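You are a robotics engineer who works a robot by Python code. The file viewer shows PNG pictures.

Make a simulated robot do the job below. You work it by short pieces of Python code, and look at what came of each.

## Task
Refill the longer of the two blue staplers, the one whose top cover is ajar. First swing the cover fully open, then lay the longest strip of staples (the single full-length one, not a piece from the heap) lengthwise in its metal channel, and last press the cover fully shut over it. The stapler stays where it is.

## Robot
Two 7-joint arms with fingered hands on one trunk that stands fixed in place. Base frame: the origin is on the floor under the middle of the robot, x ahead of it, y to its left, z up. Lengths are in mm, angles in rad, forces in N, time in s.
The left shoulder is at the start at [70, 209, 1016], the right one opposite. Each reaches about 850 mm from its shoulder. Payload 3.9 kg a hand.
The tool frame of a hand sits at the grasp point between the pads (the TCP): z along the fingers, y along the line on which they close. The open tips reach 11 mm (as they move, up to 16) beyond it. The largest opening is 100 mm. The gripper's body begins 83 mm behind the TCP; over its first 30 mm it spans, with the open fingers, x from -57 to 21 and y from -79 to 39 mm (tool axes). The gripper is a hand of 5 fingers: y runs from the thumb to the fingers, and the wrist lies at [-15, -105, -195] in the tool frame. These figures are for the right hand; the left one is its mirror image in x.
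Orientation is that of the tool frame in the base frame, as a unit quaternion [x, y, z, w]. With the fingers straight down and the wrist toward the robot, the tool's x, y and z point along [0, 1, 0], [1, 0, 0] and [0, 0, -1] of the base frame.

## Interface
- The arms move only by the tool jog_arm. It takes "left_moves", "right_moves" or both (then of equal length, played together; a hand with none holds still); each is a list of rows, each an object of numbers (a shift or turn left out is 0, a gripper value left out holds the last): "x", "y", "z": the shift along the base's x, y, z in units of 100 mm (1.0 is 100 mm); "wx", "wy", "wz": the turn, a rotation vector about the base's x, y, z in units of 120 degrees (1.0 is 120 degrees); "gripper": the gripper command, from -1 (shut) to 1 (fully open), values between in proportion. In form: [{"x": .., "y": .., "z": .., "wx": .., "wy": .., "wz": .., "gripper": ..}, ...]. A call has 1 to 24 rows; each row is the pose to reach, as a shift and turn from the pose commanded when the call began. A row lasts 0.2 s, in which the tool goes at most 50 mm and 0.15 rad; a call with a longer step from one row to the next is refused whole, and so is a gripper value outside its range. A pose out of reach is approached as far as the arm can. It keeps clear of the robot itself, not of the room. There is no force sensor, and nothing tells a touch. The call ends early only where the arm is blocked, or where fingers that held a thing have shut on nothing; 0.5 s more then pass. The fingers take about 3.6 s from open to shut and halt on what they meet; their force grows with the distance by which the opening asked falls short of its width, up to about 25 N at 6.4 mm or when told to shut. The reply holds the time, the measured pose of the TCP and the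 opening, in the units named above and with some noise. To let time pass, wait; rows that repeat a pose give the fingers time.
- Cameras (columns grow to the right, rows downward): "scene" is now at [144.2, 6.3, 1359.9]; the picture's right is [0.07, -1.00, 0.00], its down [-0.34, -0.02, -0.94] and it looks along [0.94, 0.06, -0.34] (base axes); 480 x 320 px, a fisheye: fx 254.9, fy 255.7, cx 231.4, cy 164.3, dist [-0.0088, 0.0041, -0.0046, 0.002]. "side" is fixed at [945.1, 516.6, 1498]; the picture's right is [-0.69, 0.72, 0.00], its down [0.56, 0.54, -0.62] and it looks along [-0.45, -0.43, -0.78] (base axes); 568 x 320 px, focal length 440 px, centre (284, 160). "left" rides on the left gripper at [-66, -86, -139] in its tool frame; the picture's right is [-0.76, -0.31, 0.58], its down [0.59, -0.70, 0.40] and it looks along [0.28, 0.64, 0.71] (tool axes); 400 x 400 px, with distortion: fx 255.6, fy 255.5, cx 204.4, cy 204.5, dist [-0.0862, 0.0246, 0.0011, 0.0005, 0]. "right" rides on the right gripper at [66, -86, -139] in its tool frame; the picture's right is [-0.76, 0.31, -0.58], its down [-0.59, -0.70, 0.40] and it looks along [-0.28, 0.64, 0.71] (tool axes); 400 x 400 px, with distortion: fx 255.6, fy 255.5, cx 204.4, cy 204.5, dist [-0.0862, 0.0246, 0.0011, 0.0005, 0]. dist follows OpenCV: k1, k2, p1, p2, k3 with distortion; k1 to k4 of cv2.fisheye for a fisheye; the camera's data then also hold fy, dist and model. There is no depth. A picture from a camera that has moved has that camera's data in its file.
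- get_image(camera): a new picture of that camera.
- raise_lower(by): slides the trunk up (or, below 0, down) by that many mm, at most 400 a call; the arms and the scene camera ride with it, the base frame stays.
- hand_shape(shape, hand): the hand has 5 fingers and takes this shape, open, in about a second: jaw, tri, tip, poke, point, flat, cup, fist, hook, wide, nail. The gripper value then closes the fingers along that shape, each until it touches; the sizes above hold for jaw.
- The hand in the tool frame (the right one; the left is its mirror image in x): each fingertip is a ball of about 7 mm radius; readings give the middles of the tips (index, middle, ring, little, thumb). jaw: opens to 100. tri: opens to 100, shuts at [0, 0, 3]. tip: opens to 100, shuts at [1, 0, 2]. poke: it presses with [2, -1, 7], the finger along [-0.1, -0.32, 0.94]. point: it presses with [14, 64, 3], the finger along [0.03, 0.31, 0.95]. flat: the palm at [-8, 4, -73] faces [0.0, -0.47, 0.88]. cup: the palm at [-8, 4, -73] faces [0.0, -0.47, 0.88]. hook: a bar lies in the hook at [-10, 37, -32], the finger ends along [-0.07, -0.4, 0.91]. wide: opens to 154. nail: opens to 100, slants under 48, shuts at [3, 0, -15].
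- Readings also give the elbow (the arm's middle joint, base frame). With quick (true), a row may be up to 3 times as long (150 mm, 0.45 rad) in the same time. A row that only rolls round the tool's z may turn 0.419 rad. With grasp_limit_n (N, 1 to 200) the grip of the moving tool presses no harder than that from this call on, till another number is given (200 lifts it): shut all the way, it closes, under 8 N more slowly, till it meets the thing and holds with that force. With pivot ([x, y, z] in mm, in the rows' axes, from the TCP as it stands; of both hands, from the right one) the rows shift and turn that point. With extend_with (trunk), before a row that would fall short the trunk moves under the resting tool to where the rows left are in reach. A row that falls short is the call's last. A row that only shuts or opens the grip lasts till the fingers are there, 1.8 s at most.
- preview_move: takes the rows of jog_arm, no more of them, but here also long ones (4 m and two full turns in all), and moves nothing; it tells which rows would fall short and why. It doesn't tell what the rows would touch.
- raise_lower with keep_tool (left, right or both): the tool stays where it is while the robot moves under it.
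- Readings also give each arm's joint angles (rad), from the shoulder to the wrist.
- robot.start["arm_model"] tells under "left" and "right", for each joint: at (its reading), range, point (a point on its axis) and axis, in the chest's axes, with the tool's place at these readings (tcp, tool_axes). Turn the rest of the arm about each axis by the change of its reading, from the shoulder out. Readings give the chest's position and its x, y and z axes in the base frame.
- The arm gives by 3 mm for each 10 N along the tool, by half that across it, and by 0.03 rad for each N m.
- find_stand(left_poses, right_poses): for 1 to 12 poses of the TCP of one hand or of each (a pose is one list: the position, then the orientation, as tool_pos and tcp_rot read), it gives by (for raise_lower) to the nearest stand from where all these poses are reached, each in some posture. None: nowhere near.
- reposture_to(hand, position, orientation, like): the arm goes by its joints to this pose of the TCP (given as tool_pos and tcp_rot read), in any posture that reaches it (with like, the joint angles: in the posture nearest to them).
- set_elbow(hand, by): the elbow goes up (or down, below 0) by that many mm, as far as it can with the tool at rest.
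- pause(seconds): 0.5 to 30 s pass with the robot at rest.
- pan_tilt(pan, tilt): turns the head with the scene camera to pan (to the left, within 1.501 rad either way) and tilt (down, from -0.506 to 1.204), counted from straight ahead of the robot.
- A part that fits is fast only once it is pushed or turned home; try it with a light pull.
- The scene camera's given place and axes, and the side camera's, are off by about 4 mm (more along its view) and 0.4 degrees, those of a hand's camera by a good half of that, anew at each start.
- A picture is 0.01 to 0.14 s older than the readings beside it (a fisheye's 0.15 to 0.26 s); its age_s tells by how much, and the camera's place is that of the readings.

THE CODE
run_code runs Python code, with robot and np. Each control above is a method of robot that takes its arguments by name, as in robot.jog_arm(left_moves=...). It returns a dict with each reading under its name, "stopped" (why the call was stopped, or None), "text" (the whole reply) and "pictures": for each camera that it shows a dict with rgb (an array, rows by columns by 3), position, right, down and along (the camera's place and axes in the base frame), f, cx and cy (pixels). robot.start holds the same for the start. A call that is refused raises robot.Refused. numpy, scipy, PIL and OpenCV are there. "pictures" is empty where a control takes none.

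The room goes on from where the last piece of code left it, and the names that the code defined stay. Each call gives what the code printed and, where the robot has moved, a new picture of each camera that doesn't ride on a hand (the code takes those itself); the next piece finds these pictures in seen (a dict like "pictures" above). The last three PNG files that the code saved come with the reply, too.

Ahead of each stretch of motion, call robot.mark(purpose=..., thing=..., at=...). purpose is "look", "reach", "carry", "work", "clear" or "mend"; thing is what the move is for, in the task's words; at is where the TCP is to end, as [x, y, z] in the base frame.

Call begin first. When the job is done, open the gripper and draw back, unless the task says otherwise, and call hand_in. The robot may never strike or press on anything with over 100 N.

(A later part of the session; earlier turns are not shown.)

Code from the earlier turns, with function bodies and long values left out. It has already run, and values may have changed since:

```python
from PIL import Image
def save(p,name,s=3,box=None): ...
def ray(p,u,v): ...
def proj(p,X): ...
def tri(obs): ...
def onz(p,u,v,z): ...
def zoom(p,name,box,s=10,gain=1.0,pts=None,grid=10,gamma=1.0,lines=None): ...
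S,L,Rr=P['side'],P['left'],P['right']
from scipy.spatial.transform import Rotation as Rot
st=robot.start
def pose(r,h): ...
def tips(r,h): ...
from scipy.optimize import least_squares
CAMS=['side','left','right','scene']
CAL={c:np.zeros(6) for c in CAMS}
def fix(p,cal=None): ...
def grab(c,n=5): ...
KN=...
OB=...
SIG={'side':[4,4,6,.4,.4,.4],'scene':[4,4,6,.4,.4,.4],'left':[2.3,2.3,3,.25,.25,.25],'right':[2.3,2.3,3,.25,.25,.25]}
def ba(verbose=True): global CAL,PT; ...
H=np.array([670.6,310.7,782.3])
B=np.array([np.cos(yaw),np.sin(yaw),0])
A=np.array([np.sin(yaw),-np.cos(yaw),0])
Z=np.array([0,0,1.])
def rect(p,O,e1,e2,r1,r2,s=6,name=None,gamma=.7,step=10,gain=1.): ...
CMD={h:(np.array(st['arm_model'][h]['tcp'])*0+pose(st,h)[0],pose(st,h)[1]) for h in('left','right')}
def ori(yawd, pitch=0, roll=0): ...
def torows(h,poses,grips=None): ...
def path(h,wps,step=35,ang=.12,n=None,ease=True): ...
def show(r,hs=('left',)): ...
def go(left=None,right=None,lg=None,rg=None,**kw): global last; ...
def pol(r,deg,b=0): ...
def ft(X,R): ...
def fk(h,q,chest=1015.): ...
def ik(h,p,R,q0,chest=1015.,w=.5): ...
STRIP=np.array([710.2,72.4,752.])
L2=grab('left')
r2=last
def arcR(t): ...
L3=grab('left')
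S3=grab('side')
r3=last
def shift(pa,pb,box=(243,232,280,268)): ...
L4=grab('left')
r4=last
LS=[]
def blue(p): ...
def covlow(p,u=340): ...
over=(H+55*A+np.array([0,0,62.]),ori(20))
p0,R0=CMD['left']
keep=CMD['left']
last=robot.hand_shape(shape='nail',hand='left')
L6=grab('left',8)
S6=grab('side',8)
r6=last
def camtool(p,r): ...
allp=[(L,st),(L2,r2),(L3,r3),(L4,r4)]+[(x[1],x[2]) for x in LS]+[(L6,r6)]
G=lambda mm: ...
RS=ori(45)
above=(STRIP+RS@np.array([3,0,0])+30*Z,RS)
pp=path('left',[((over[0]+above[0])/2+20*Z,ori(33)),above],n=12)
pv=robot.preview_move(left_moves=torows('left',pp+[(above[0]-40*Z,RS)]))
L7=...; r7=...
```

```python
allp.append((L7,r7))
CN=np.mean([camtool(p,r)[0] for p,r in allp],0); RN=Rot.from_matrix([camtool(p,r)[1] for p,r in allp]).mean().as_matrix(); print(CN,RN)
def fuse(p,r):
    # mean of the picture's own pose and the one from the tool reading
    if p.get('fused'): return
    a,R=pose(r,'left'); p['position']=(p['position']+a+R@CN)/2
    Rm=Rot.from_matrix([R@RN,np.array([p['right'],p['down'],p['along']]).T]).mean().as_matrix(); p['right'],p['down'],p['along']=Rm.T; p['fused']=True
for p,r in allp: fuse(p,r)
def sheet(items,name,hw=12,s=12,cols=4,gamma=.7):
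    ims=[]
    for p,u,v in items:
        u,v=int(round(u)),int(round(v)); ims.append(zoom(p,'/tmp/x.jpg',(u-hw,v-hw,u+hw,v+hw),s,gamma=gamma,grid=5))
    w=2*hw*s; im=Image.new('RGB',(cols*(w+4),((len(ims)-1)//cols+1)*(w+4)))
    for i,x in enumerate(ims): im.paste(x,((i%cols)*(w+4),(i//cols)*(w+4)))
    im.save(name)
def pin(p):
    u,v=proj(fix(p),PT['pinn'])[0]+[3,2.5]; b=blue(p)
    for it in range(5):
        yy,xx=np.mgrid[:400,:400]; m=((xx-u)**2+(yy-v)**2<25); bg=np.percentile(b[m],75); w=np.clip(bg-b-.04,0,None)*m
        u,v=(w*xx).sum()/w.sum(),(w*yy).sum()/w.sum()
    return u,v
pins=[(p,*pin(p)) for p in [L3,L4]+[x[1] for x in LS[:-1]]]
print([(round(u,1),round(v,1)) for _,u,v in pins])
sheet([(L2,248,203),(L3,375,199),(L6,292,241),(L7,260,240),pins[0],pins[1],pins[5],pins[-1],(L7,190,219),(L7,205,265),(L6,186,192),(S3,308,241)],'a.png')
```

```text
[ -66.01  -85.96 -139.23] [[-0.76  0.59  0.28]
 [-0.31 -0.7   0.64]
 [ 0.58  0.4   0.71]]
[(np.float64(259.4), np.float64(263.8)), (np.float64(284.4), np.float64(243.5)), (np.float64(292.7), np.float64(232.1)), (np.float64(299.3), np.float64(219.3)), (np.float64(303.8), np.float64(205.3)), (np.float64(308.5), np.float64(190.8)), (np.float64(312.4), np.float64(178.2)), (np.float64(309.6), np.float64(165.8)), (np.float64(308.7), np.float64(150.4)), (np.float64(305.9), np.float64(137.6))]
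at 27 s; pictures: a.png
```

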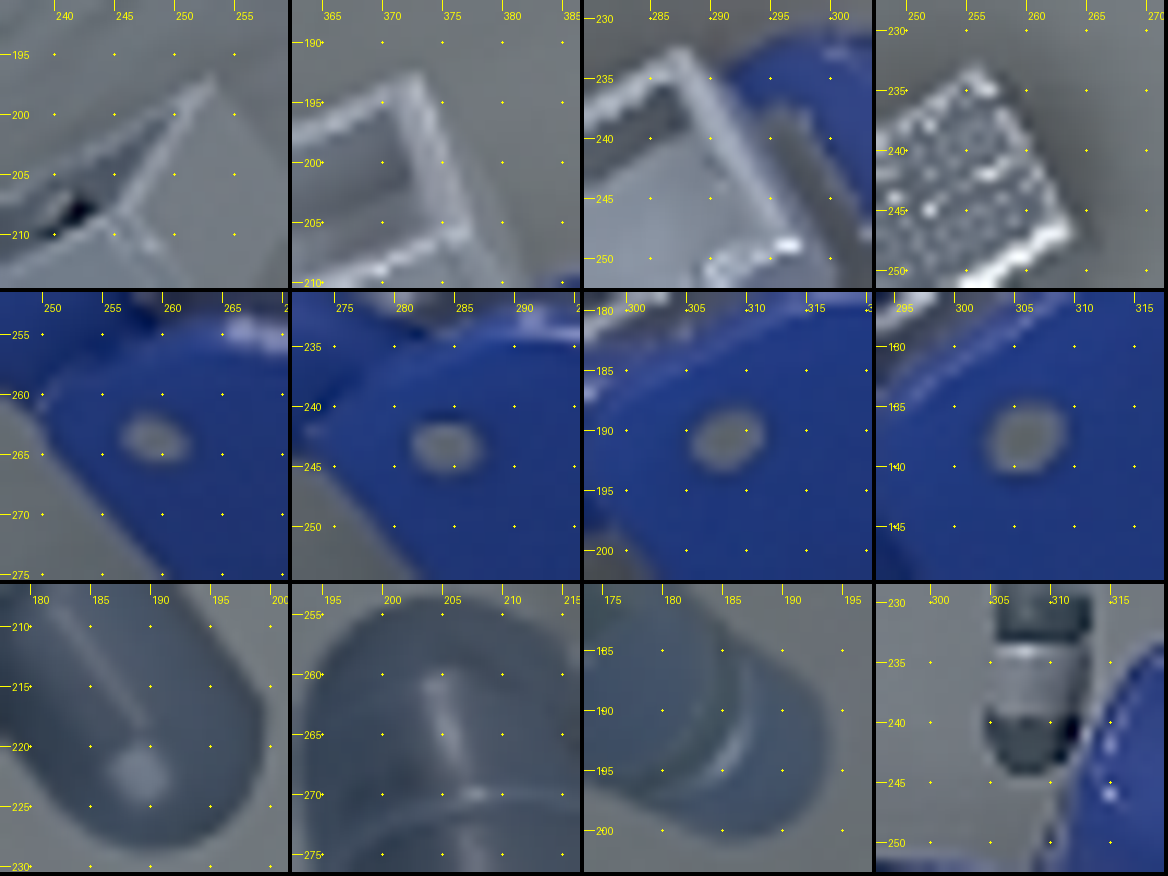

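```python
def toolcam(p):
    q=dict(p); q['position']=CN; q['right'],q['down'],q['along']=RN.T; q['exact']=True; return q
TC=toolcam(L)
KN=[k for k in KN if k[0] is not L]
f0=np.array(st['left_fingertips'])
KN+=[(TC,f0[0],191.5,189.7,1),(TC,f0[1],178.2,202.7,1),(TC,f0[2],161.2,211.8,1),(TC,f0[4],241.5,334.7,2),
 (TC,r7['left_fingertips'][0],190,219.2,1.2),(TC,r7['left_fingertips'][4],205.3,266,1.5),(TC,r6['left_fingertips'][0],186,192.7,1),
 (S,tips(r3,'left')[0],308.3,240.7,.8),(S,tips(r4,'left')[0],323.6,250.8,.8),(S,tips(LS[3][2],'left')[0],344.3,267.8,.8),(S,tips(LS[7][2],'left')[0],350.5,283.3,.9)]
KN=[(k[0],k[1],k[2],k[3],max(k[4],.9)) for k in KN]
OB['cfn']+=[(L2,245.5,208),(L3,375.3,206),(L6,296,248.7)]
OB['cff']+=[(L2,252.3,198),(L3,371.7,193.8),(L6,287.3,233.4)]
OB['pinn']+=[(p,u,v,.4) for p,u,v in pins]
OB['s2']+=[(L7,259.8,240)]
OB['s2'][1]=(Rr,192.8,182,1.2); OB['s1'][1]=(Rr,169.3,174.8,1.2)
def ba():
    global CAL,PT
    names=list(OB); X0=[tri([o[:3] for o in OB[n]])[0] for n in names]
    ids=list({id(o[0]) for n in names for o in OB[n] if o[0]['cam'] in('left','right')}); k0=24+3*len(names)
    def res(x):
        cal={c:x[6*i:6*i+6] for i,c in enumerate(CAMS)}; r=[]
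        for c in CAMS: r+=list(cal[c]/SIG[c])
        for p,X,u,v,s in KN: r+=list((proj(fix(p,cal),X)[0]-[u,v])/s)
        for i,n in enumerate(names):
            for o in OB[n]:
                c=o[0]['cam']; e=cal[c]+(x[k0+6*ids.index(id(o[0])):][:6] if id(o[0]) in ids else 0)
                r+=list((proj(fix(o[0],{c:e}),x[24+3*i:27+3*i])[0]-o[1:3])/(o[3] if len(o)>3 else .5))
        r+=list(x[k0:]/np.tile([.7,.7,.7,.1,.1,.1],len(ids)))
        return np.array(r)
    s=least_squares(res,np.r_[np.zeros(24),np.ravel(X0),np.zeros(6*len(ids))]); sd=np.sqrt(np.diag(np.linalg.inv(s.jac.T@s.jac)))
    CAL={c:s.x[6*i:6*i+6] for i,c in enumerate(CAMS)}; PT={n:s.x[24+3*i:27+3*i] for i,n in enumerate(names)}
    for i,c in enumerate(CAMS[:3]): print(c,CAL[c],sd[6*i:6*i+6])
    print('known',s.fun[24:24+2*len(KN)].round(1),'chi2',2*s.cost,len(s.fun)-len(s.x))
    for i,n in enumerate(names): print(n,PT[n],sd[24+3*i:27+3*i],[(proj(fix(o[0]),PT[n])[0]-o[1:3]).round(1).tolist() for o in OB[n]])
ba()
print('table corner',tri([(fix(S),536.5,248),(fix(L),180,391.5)]))
pf=onz(fix(S),300,271.7,PT['pinn'][2]); print(pf)
rect(fix(L7),np.r_[STRIP[:2],PT['s2'][2]],-RS[:,0],RS[:,1],(-35,35),(-20,20),s=14,name='b.png',step=5,gamma=.9,gain=1.2)
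rect(fix(LS[7][1]),PT['pinn']+.5*B,A,Z,(-30,50),(-40,20),s=10,name='c.png',step=5,gamma=.6)
```

```text
side [ 2.32 -1.07 -2.09  0.04  0.29  0.14] [2.9  2.55 1.42 0.19 0.21 0.12]
left [ 1.63  2.51 -2.11 -0.18  0.2   0.2 ] [0.65 0.63 0.98 0.16 0.16 0.16]
right [ 1.15  2.68  0.56 -0.23  0.1   0.04] [0.77 0.83 1.23 0.19 0.18 0.18]
known [-0.  -0.1 -0.5  0.   0.9  0.7 -0.2 -0.3  0.3 -0.5  0.6 -0.5  0.8 -0.1 -0.1  0.4 -0.   0.2  0.3 -0.3 -0.4 -0.4  0.9  0.7 -0.1  0.3 -0.7  0.1 -0.
  0.6 -0.8  0.5  0.7 -0.2  1.   0.1  0.6 -0.4 -0.2 -0.  -0.   0.6 -0.   1.  -1.5 -0.1 -0.1 -1.6] chi2 40.281720268312654 97
cfn [691.65 214.01 785.05] [0.61 0.64 0.64] [[-0.1, 0.1], [0.7, 0.3], [-0.1, -0.4], [0.4, 0.6], [-0.7, -0.4], [0.9, -1.1], [0.1, -0.4]]
cff [706.03 218.38 784.93] [0.63 0.64 0.65] [[0.1, 0.1], [0.7, 0.6], [-0.1, 0.1], [0.7, 0.2], [-0.6, -0.5], [0.6, -0.9], [0.1, -0.3]]
pinn [654.68 304.37 779.2 ] [0.79 0.72 0.73] [[0.8, 0.4], [0.1, 0.6], [0.5, 0.2], [0.4, -1.0], [0.3, -0.1], [0.7, -0.6], [-0.6, 0.6], [-1.9, 0.9], [-0.4, 1.4], [0.5, -0.1], [-0.4, 0.7], [0.6, -1.0], [0.2, -0.6]]
s1 [692.37  88.89 758.  ] [1.22 1.48 2.27] [[-0.0, -0.0], [-0.2, 0.1]]
s2 [726.73  51.77 756.93] [0.77 0.86 1.33] [[-0.0, -0.1], [-0.6, 1.8], [-0.4, -0.5]]
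table corner (array([336.05, 596.38, 752.12]), [1.1, 1.1])
[686.81 314.75 779.2 ]
at 27 s; pictures: b.png, c.png
```

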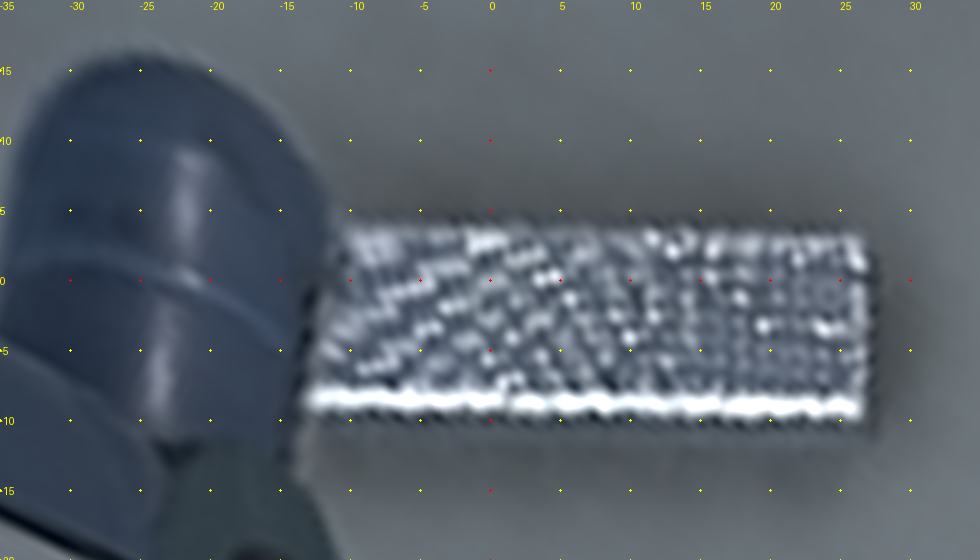

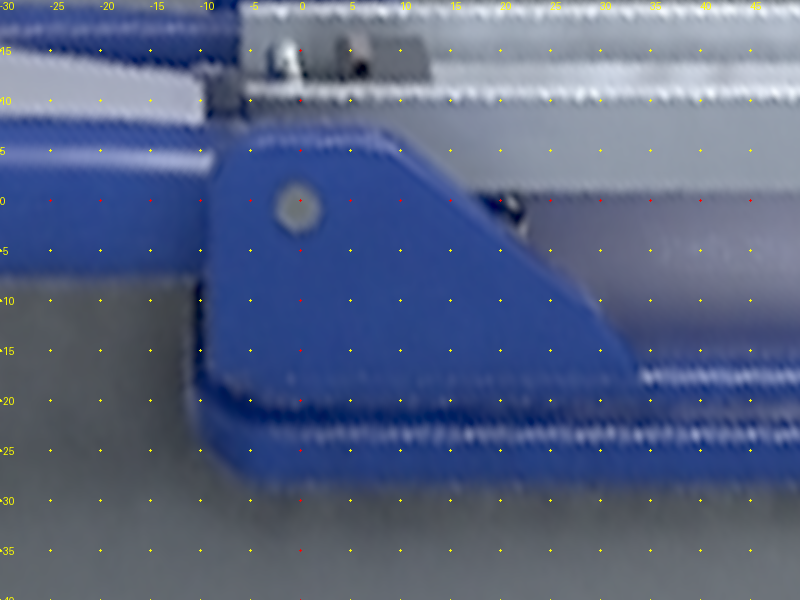

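```python
H=(PT['pinn']+pf)/2; CF=(PT['cfn']+PT['cff'])/2; print(H,CF,np.degrees(np.arctan2((CF-H)[0],-(CF-H)[1])))
SC=np.r_[STRIP[:2],0]-1.5*RS[:,0]-2.6*RS[:,1]; RS=ori(44); print(SC)
pick=lambda z:(SC+RS@np.array([3.3,0,0])+z*Z,RS)
robot.mark(purpose='reach',thing='longest strip of staples',at=pick(744)[0].tolist())
go(left=[pick(z) for z in(775,766,757,751,748.5)])
L8=grab('left',8); r8=last; fuse(L8,r8)
zoom(fix(L8),'a.png',(140,180,270,300),8,gamma=.7,pts=[PT['s1'],PT['s2'],*tips(last,'left')])
m=(tips(last,'left')[0]+tips(last,'left')[4])/2
rect(fix(L8),np.r_[m[:2],757],-RS[:,0],RS[:,1],(-35,35),(-20,20),s=14,name='b.png',step=5,gamma=.9,gain=1.2)
print(shift(L7,L8,(170,195,198,228)),shift(L7,L8,(195,275,240,315)))
```

```text
[670.75 309.56 779.2 ] [698.84 216.19 784.99] 16.745517357006904
[709.42  69.5    0.  ]
t 28.4 stopped None chest [-0.4, -0.2, 1016.4]
left [707.5  72.9 748.3] err [ 0.37  1.03 -0.2 ] rot err [-0.06  0.15  0.1 ] open 23.1 
 q [1.794, -0.017, 0.775, 0.88, 1.218, 1.365, -1.824] elbow [355.1, 180.5, 1058.7] 
 tips [[-3.6, 18.7, -13.6], [8.3, -12.2, -31.7], [22.6, -17.3, -40.4], [34.5, -16.2, -48.0], [-3.1, -18.9, -15.6]]
(array([-0.2 , -0.12], dtype=float32), 0.7465891897630134) (array([ 0.38, -0.28], dtype=float32), 0.9063562115684006)
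at 28 s; pictures: scene, side, a.png, b.png
```

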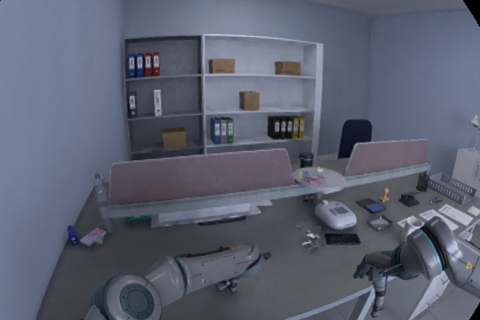

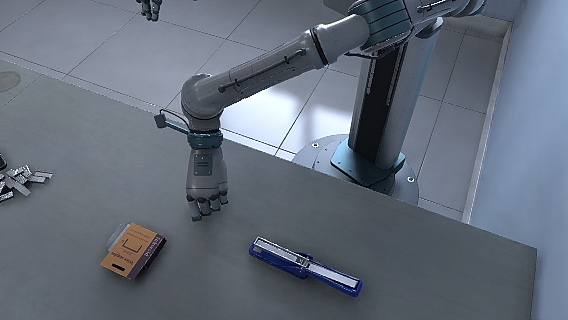

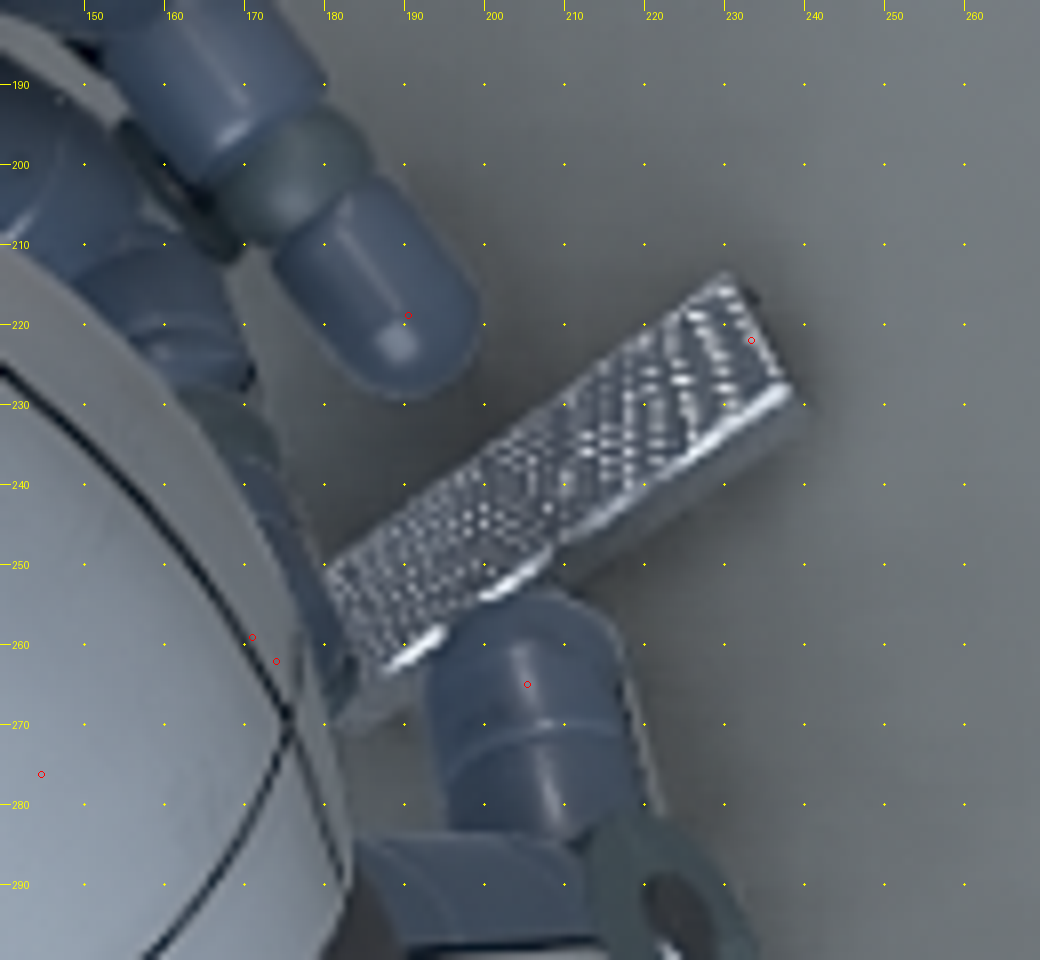

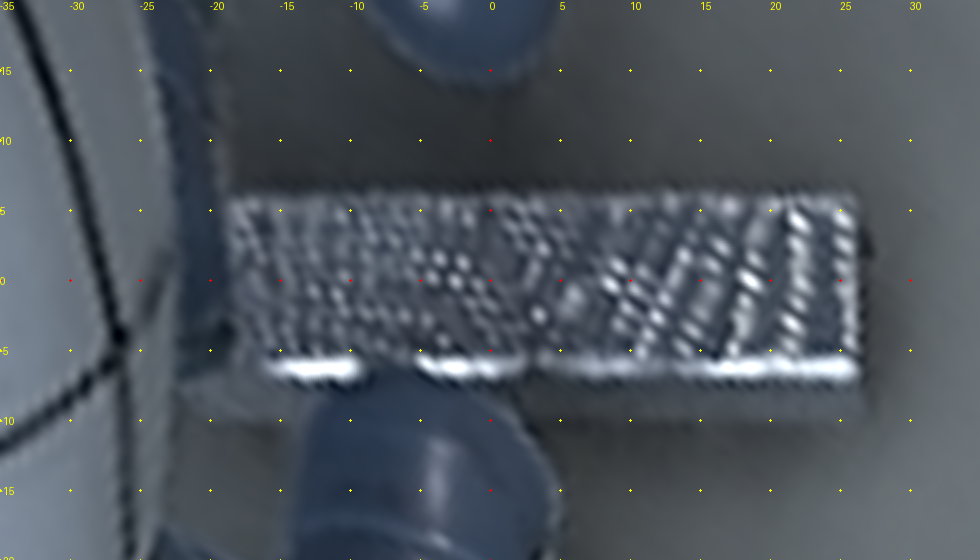

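```python
go(left=[pick(745.5),pick(743.5)])
L9=grab('left',8); r9=last; fuse(L9,r9)
zoom(fix(L9),'a.png',(140,180,270,300),8,gamma=.7,pts=[PT['s1'],PT['s2'],*tips(last,'left')])
print(shift(L8,L9,(174,200,196,226)),shift(L8,L9,(197,260,215,290)),shift(L8,L9,(215,205,245,240)))
```

```text
t 29.3 stopped None chest [-0.6, -0.2, 1016.4]
left [708.1  70.5 744.2] err [ 0.97 -1.37  0.7 ] rot err [-0.04 -0.11 -0.05] open 23.1 
 q [1.785, -0.023, 0.775, 0.873, 1.215, 1.36, -1.819] elbow [355.2, 181.9, 1058.0] 
 tips [[-3.6, 18.7, -13.6], [8.3, -12.2, -31.7], [22.6, -17.3, -40.4], [34.5, -16.2, -48.0], [-3.1, -18.9, -15.6]]
(array([-0.63,  0.37], dtype=float32), 0.7885772068328545) (array([0.03, 0.  ], dtype=float32), 0.9989604074166485) (array([9., 9.]), 0)
at 29 s; pictures: scene, side, a.png
```

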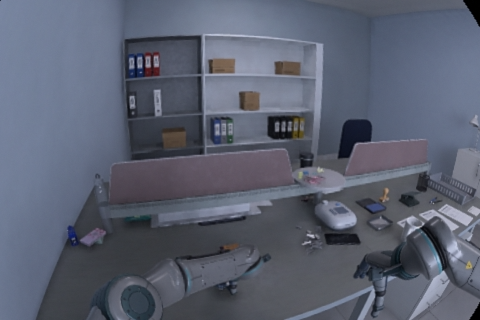

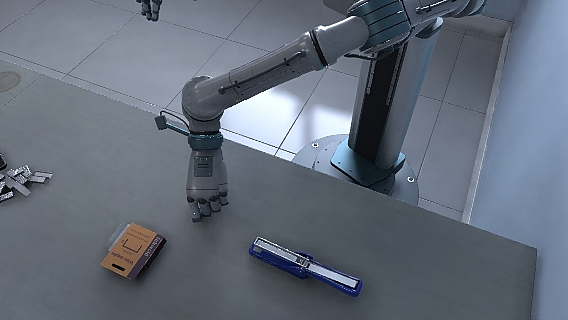

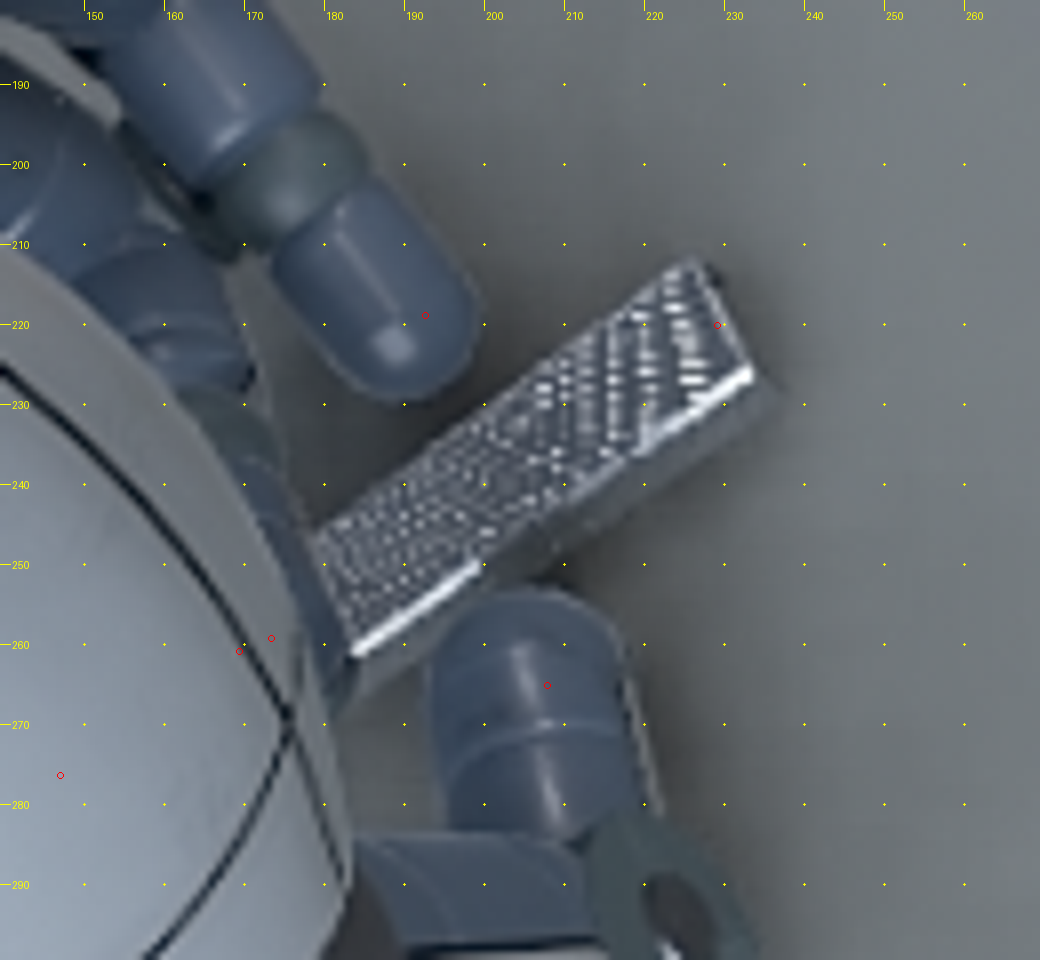

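```python
go(left=[pick(742.7),pick(742.7)],lg=[None,-1],grasp_limit_n=5)
L10=grab('left',8); r10=last; fuse(L10,r10)
zoom(fix(toolcam(L10)),'a.png',(140,180,270,300),8,gamma=.7,pts=last['left_fingertips'])
print(last['text'])
```

```text
t 31.0 stopped None chest [-0.4, -0.1, 1015.0]
left [707.6  70.4 743.7] err [ 0.47 -1.47  1.  ] rot err [-0.15 -0.06 -0.05] open 6.8 
 q [1.784, -0.023, 0.775, 0.873, 1.215, 1.36, -1.817] elbow [355.2, 181.9, 1058.0] 
 tips [[-4.7, 9.6, -16.4], [8.2, -15.1, -39.6], [22.3, -17.2, -47.8], [31.9, -18.2, -55.4], [-2.3, -11.3, -15.0]]
t: 31.0
left_tool_pos: [707.6, 70.4, 743.7]
left_tcp_rot: [0.391, 0.92, -0.001, 0.001]
left_opening: 6.8
left_shape: nail
left_fingertips: [[-4.7, 9.6, -16.4], [8.2, -15.1, -39.6], [22.3, -17.2, -47.8], [31.9, -18.2, -55.4], [-2.3, -11.3, -15.0]]
left_joint angles: [1.784, -0.023, 0.775, 0.873, 1.215, 1.36, -1.817]
left_elbow: [355.2, 181.9, 1058.0]
right_tool_pos: [485.7, -250.4, 958.8]
right_tcp_rot: [0.706, 0.708, -0.002, 0.001]
right_opening: 99.8
right_shape: jaw
right_fingertips: [[6.2, 55.0, -0.1], [-11.1, 56.6, 3.9], [-28.7, 57.0, -0.4], [-42.3, 52.7, -20.7], [-0.4, -58.2, 2.7]]
right_joint angles: [2.695, 1.314, 0.819, 2.18, 1.065, 1.51, -2.756]
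right_elbow: [128.9, -480.9, 1092.4]
left joints allow a turn about the tool's z of: [1.222, -0.349]
trunk travel left (down, up): [-658.0, 182.0]
chest position: [-0.4, -0.1, 1015.0]
chest axes: [[1.0, 0.0, 0.0007], [0.0, 1.0, 0.0], [-0.0007, 0.0, 1.0]]
head pan, tilt: [0.066, 0.346]
at 31 s; pictures: scene, side, a.png
```

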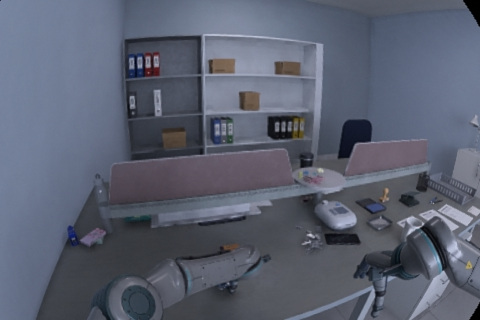

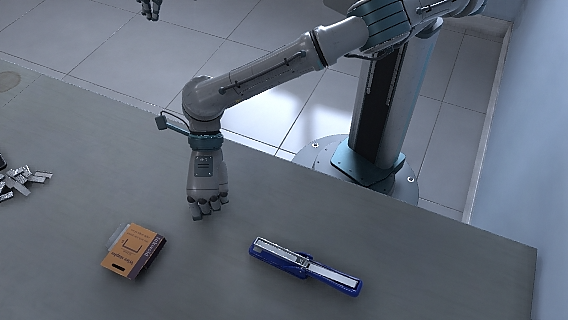

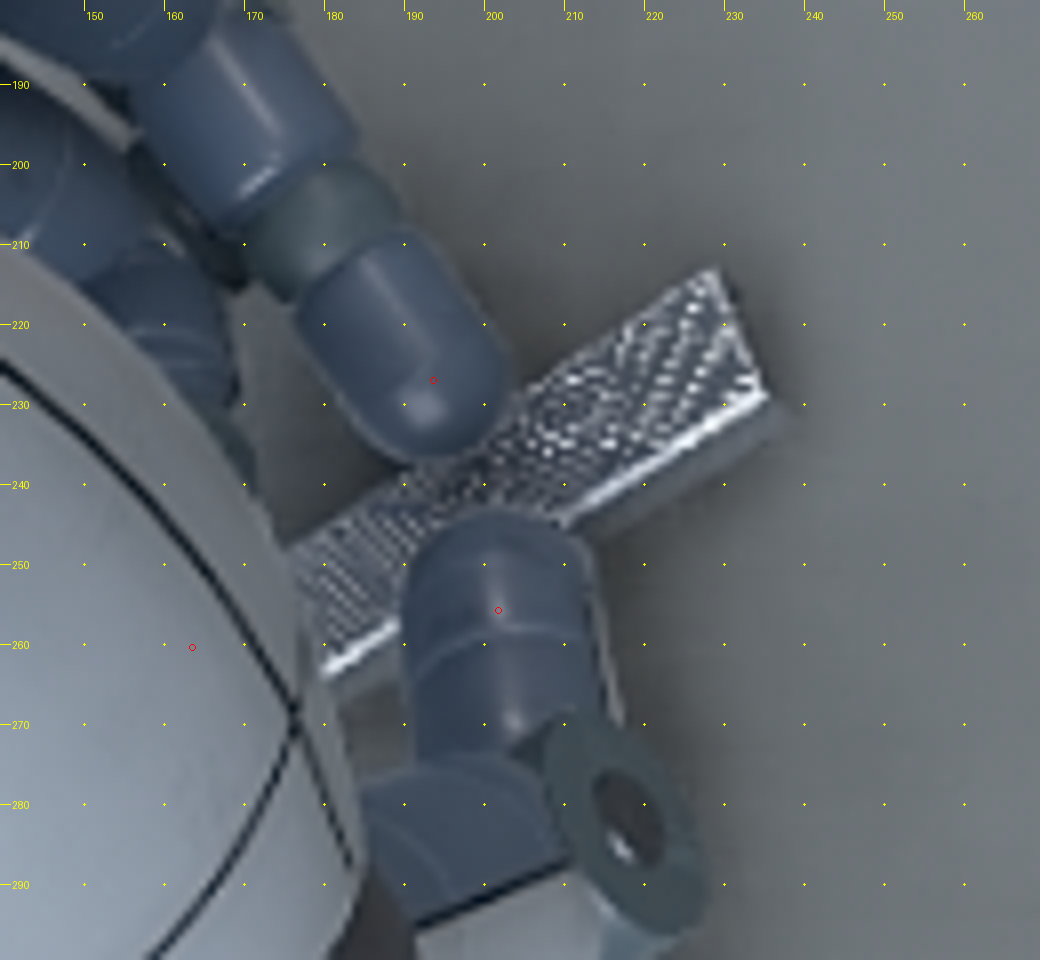

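```python
robot.mark(purpose='carry',thing='longest strip of staples',at=(H+58*A+0*Z).tolist())
go(left=[pick(746),pick(751)])
L11=grab('left',8); r11=last; fuse(L11,r11)
zoom(fix(toolcam(L11)),'a.png',(140,180,270,300),8,gamma=.7,pts=last['left_fingertips'])
```

```text
t 31.8 stopped None chest [-0.0, -0.1, 1015.0]
left [706.7  70.8 751. ] err [-0.43 -1.07  0.  ] rot err [-0.15 -0.06 -0.05] open 5.5 
 q [1.801, -0.016, 0.777, 0.888, 1.218, 1.367, -1.822] elbow [354.6, 184.6, 1059.6] 
 tips [[-4.7, 9.6, -16.4], [8.4, -15.3, -46.1], [22.8, -20.0, -52.7], [32.0, -17.8, -60.3], [-3.5, -10.7, -15.3]]
at 32 s; pictures: scene, side, a.png
```

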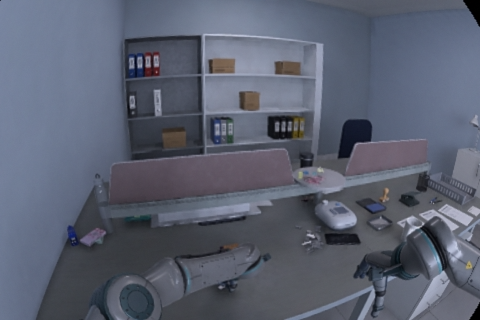

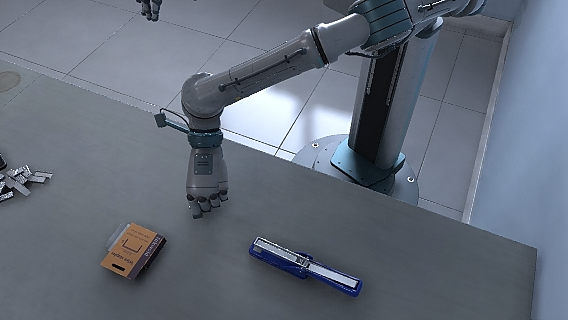

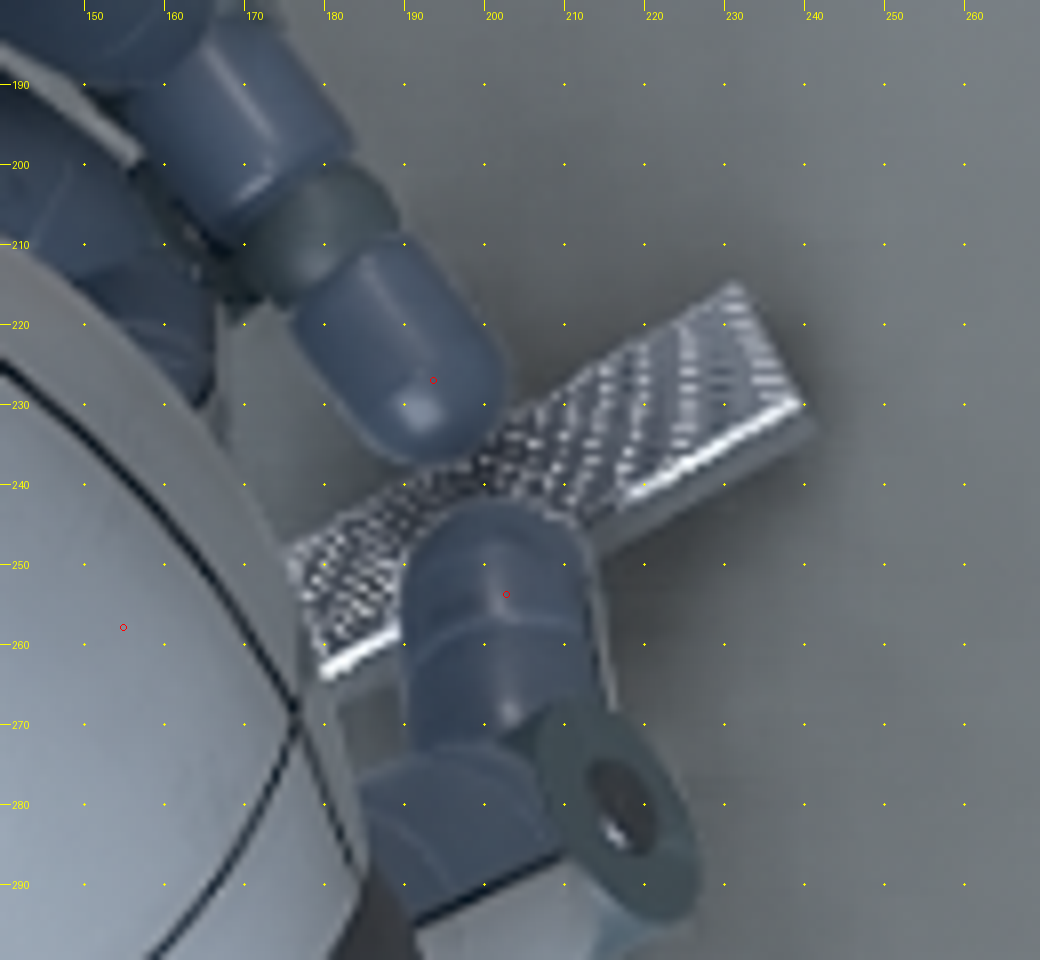

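```python
last=robot.pause(seconds=1.0); show(last)
L12=grab('left',8); r12=last; fuse(L12,r12)
zoom(fix(toolcam(L12)),'a.png',(140,180,270,300),8,gamma=.7,pts=last['left_fingertips'])
Sc2=grab('scene',8); zoom(Sc2,'b.png',(205,268,250,300),20,gamma=.7)
R2=grab('right',8); u,v=proj(R2,STRIP)[0]; print(u,v); zoom(R2,'c.png',(0,int(v)-25,50,int(v)+25),16,gamma=.7)
```

```text
t 32.8 stopped None chest [0.2, -0.2, 1015.4]
left [706.8  70.9 750.6] err [-0.33 -0.97 -0.4 ] rot err [-0.15 -0.06 -0.05] open 5.5 
 q [1.801, -0.016, 0.777, 0.888, 1.218, 1.367, -1.822] elbow [354.6, 184.6, 1059.6] 
 tips [[-4.7, 9.6, -16.4], [8.3, -14.9, -46.4], [22.8, -20.0, -52.7], [32.0, -17.8, -60.2], [-3.5, -10.7, -15.3]]
14.670517093464383 55.34849511859176
at 33 s; pictures: scene, side, a.png, b.png, c.png
```

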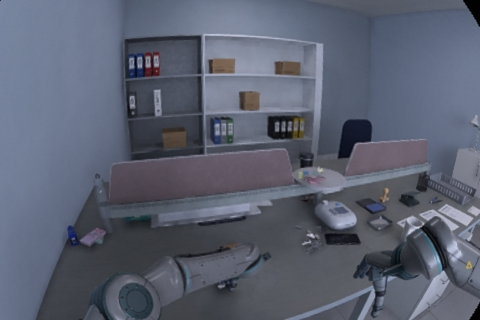

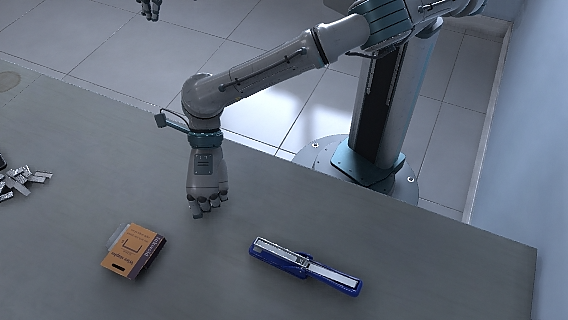

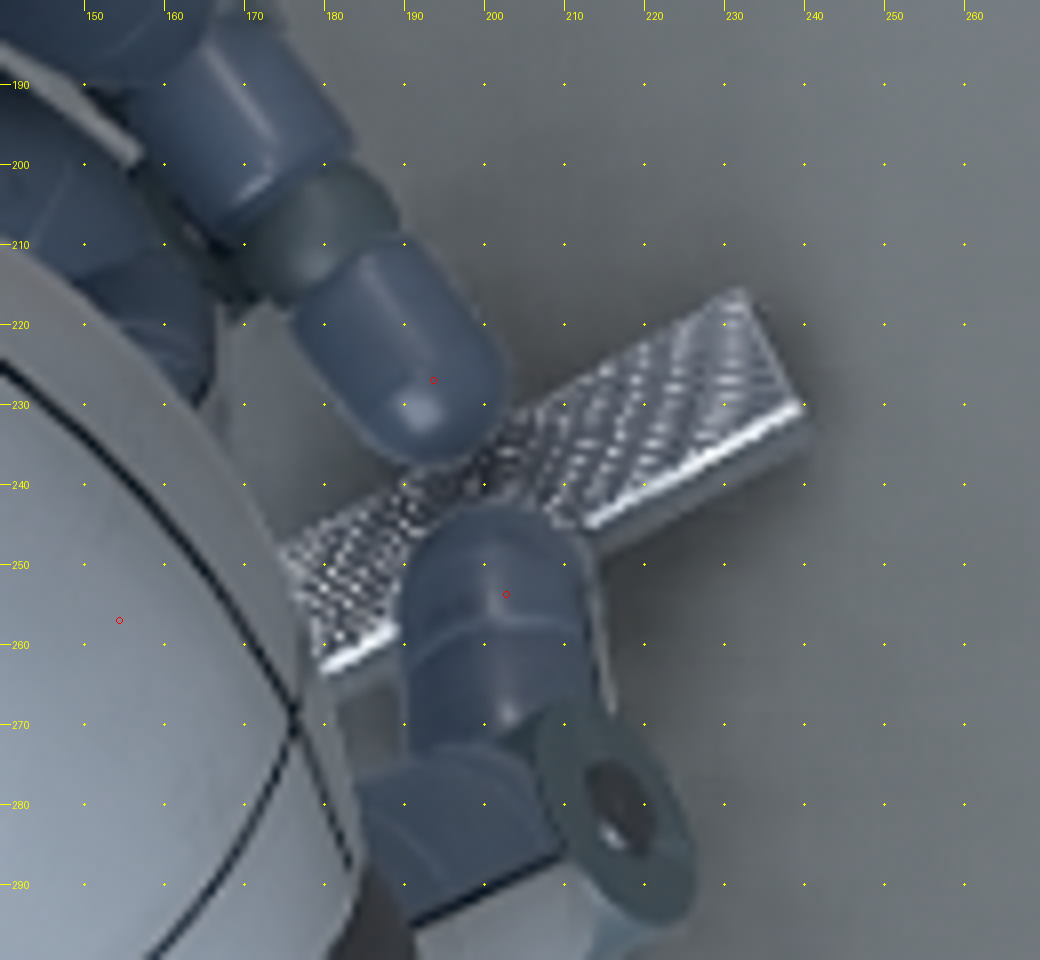

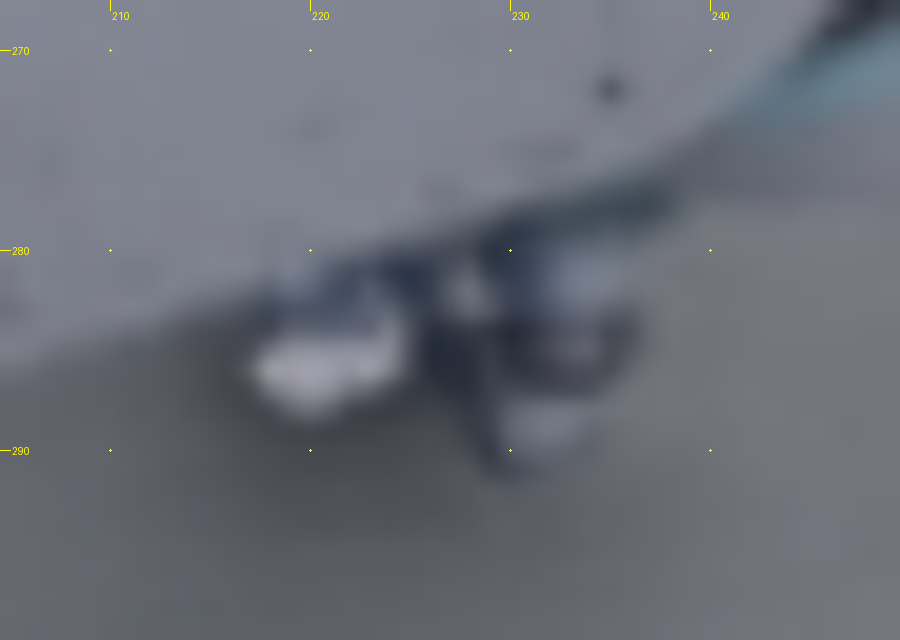

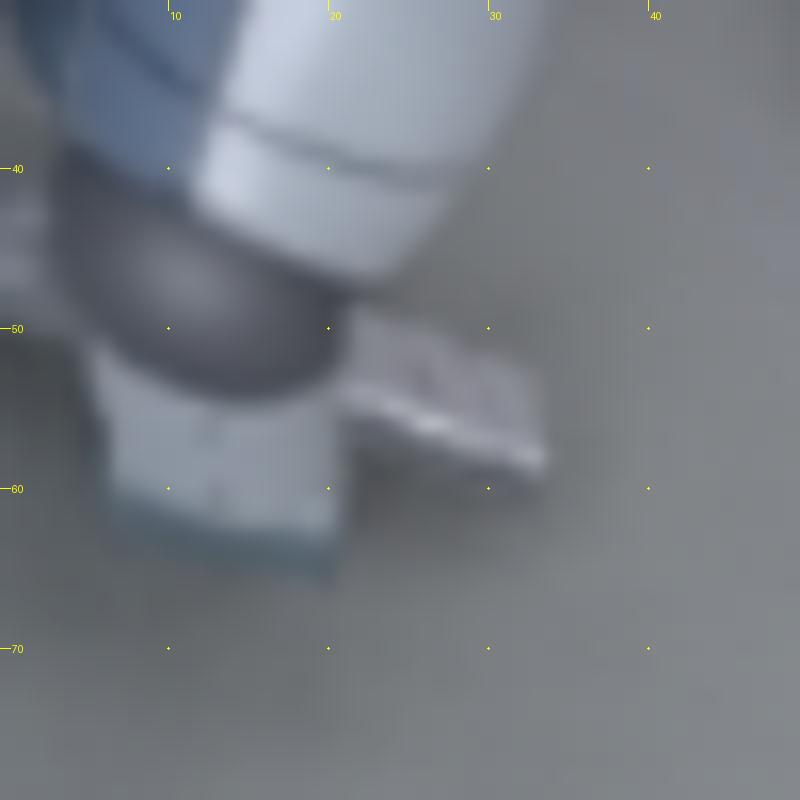

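```python
from scipy.ndimage import map_coordinates, gaussian_filter
T=lambda p:fix(toolcam(p))
X_,Y_=np.eye(3)[:2]
ims=[rect(T(p),np.array([0,0,z]),-X_,Y_,(-25,40),(-14,12),s=14,step=5,gamma=.9,gain=1.2) for p,z in((L9,-13.3),(L10,-13.8),(L12,-12.8))]
im=Image.new('RGB',(ims[0].width,ims[0].height*3))
for i,x in enumerate(ims): im.paste(x,(0,i*x.height))
im.save('a.png')
```

```text
at 33 s; pictures: a.png
```

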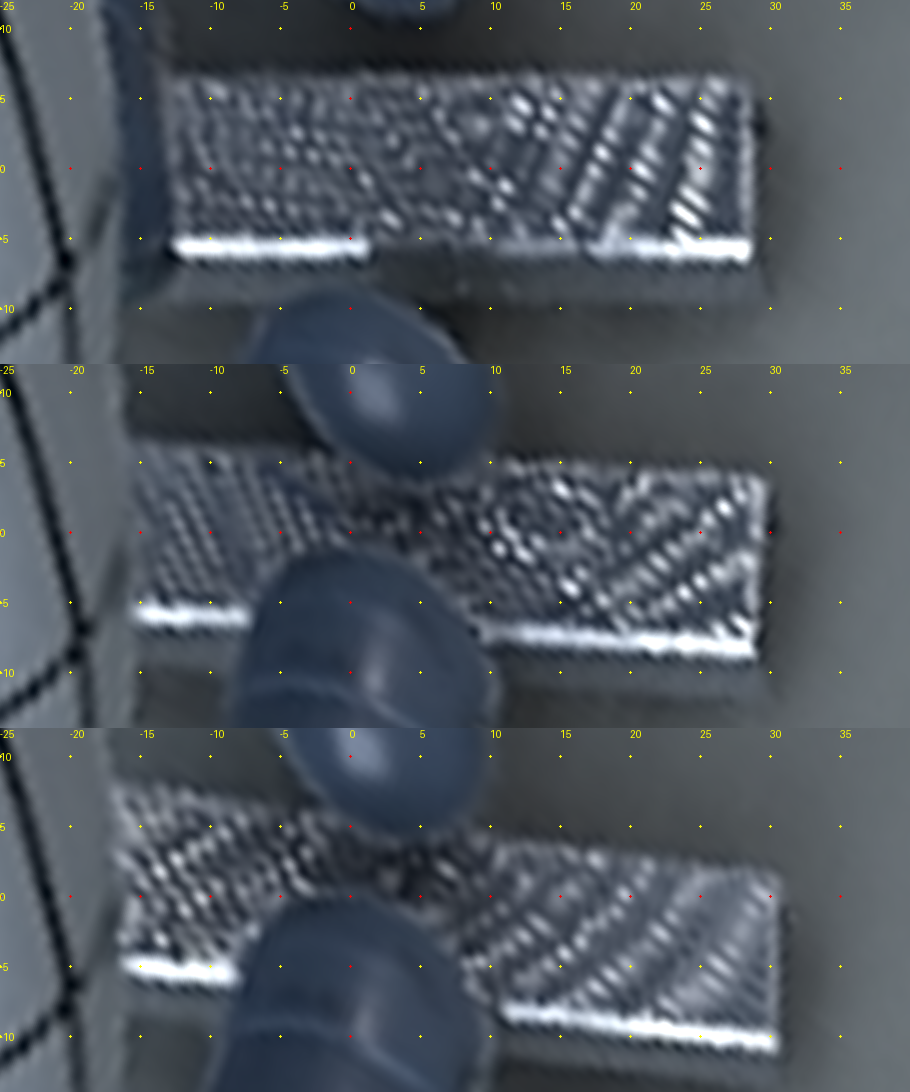

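```python
yaw=np.radians(16.8); B=np.array([np.cos(yaw),np.sin(yaw),0]); A=np.array([np.sin(yaw),-np.cos(yaw),0])
def pl(a,b,z,yw=17.9,pitch=0,roll=0): return (np.r_[(H+a*A+b*B)[:2],z],ori(yw,pitch,roll))
hov=pl(55,1.2,795)
robot.mark(purpose='carry',thing='longest strip of staples',at=pl(55,1.2,779)[0].tolist())
pp=[pick(758),pick(766),pick(775)]
keep=CMD['left']; CMD['left']=pp[-1]
pp+=path('left',[(pick(800)[0]*.8+pl(55,1.2,800)[0]*.2,ori(38)),(pick(815)[0]*.5+pl(55,1.2,815)[0]*.5,ori(30)),pl(70,1.2,808,20),hov],n=12); CMD['left']=keep
go(left=pp)
L13=grab('left',10); r13=last; fuse(L13,r13)
zoom(T(L13),'a.png',(150,180,290,300),8,gamma=.7)
rect(T(L13),np.array([0,0,-12.8]),-X_,Y_,(-25,60),(-30,12),s=14,step=5,gamma=.9,gain=1.2,name='b.png')
rect(T(L13),np.array([0,0,10.]),-X_,Y_,(-35,50),(-15,30),s=14,step=5,gamma=.9,gain=1.2,name='c.png')
```

```text
t 36.2 stopped None chest [0.3, -0.2, 1015.4]
left [688.2 259.  796.4] err [0.41 1.75 1.4 ] rot err [-0.03  0.16  0.17] open 5.5 
 q [2.065, 0.646, 0.735, 1.415, 1.178, 0.932, -2.197] elbow [294.5, 366.2, 1107.5] 
 tips [[-4.7, 9.6, -16.4], [8.3, -14.9, -46.4], [22.8, -20.0, -52.7], [32.0, -17.8, -60.2], [-3.5, -10.7, -15.3]]
at 36 s; pictures: scene, side, a.png, b.png, c.png
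```

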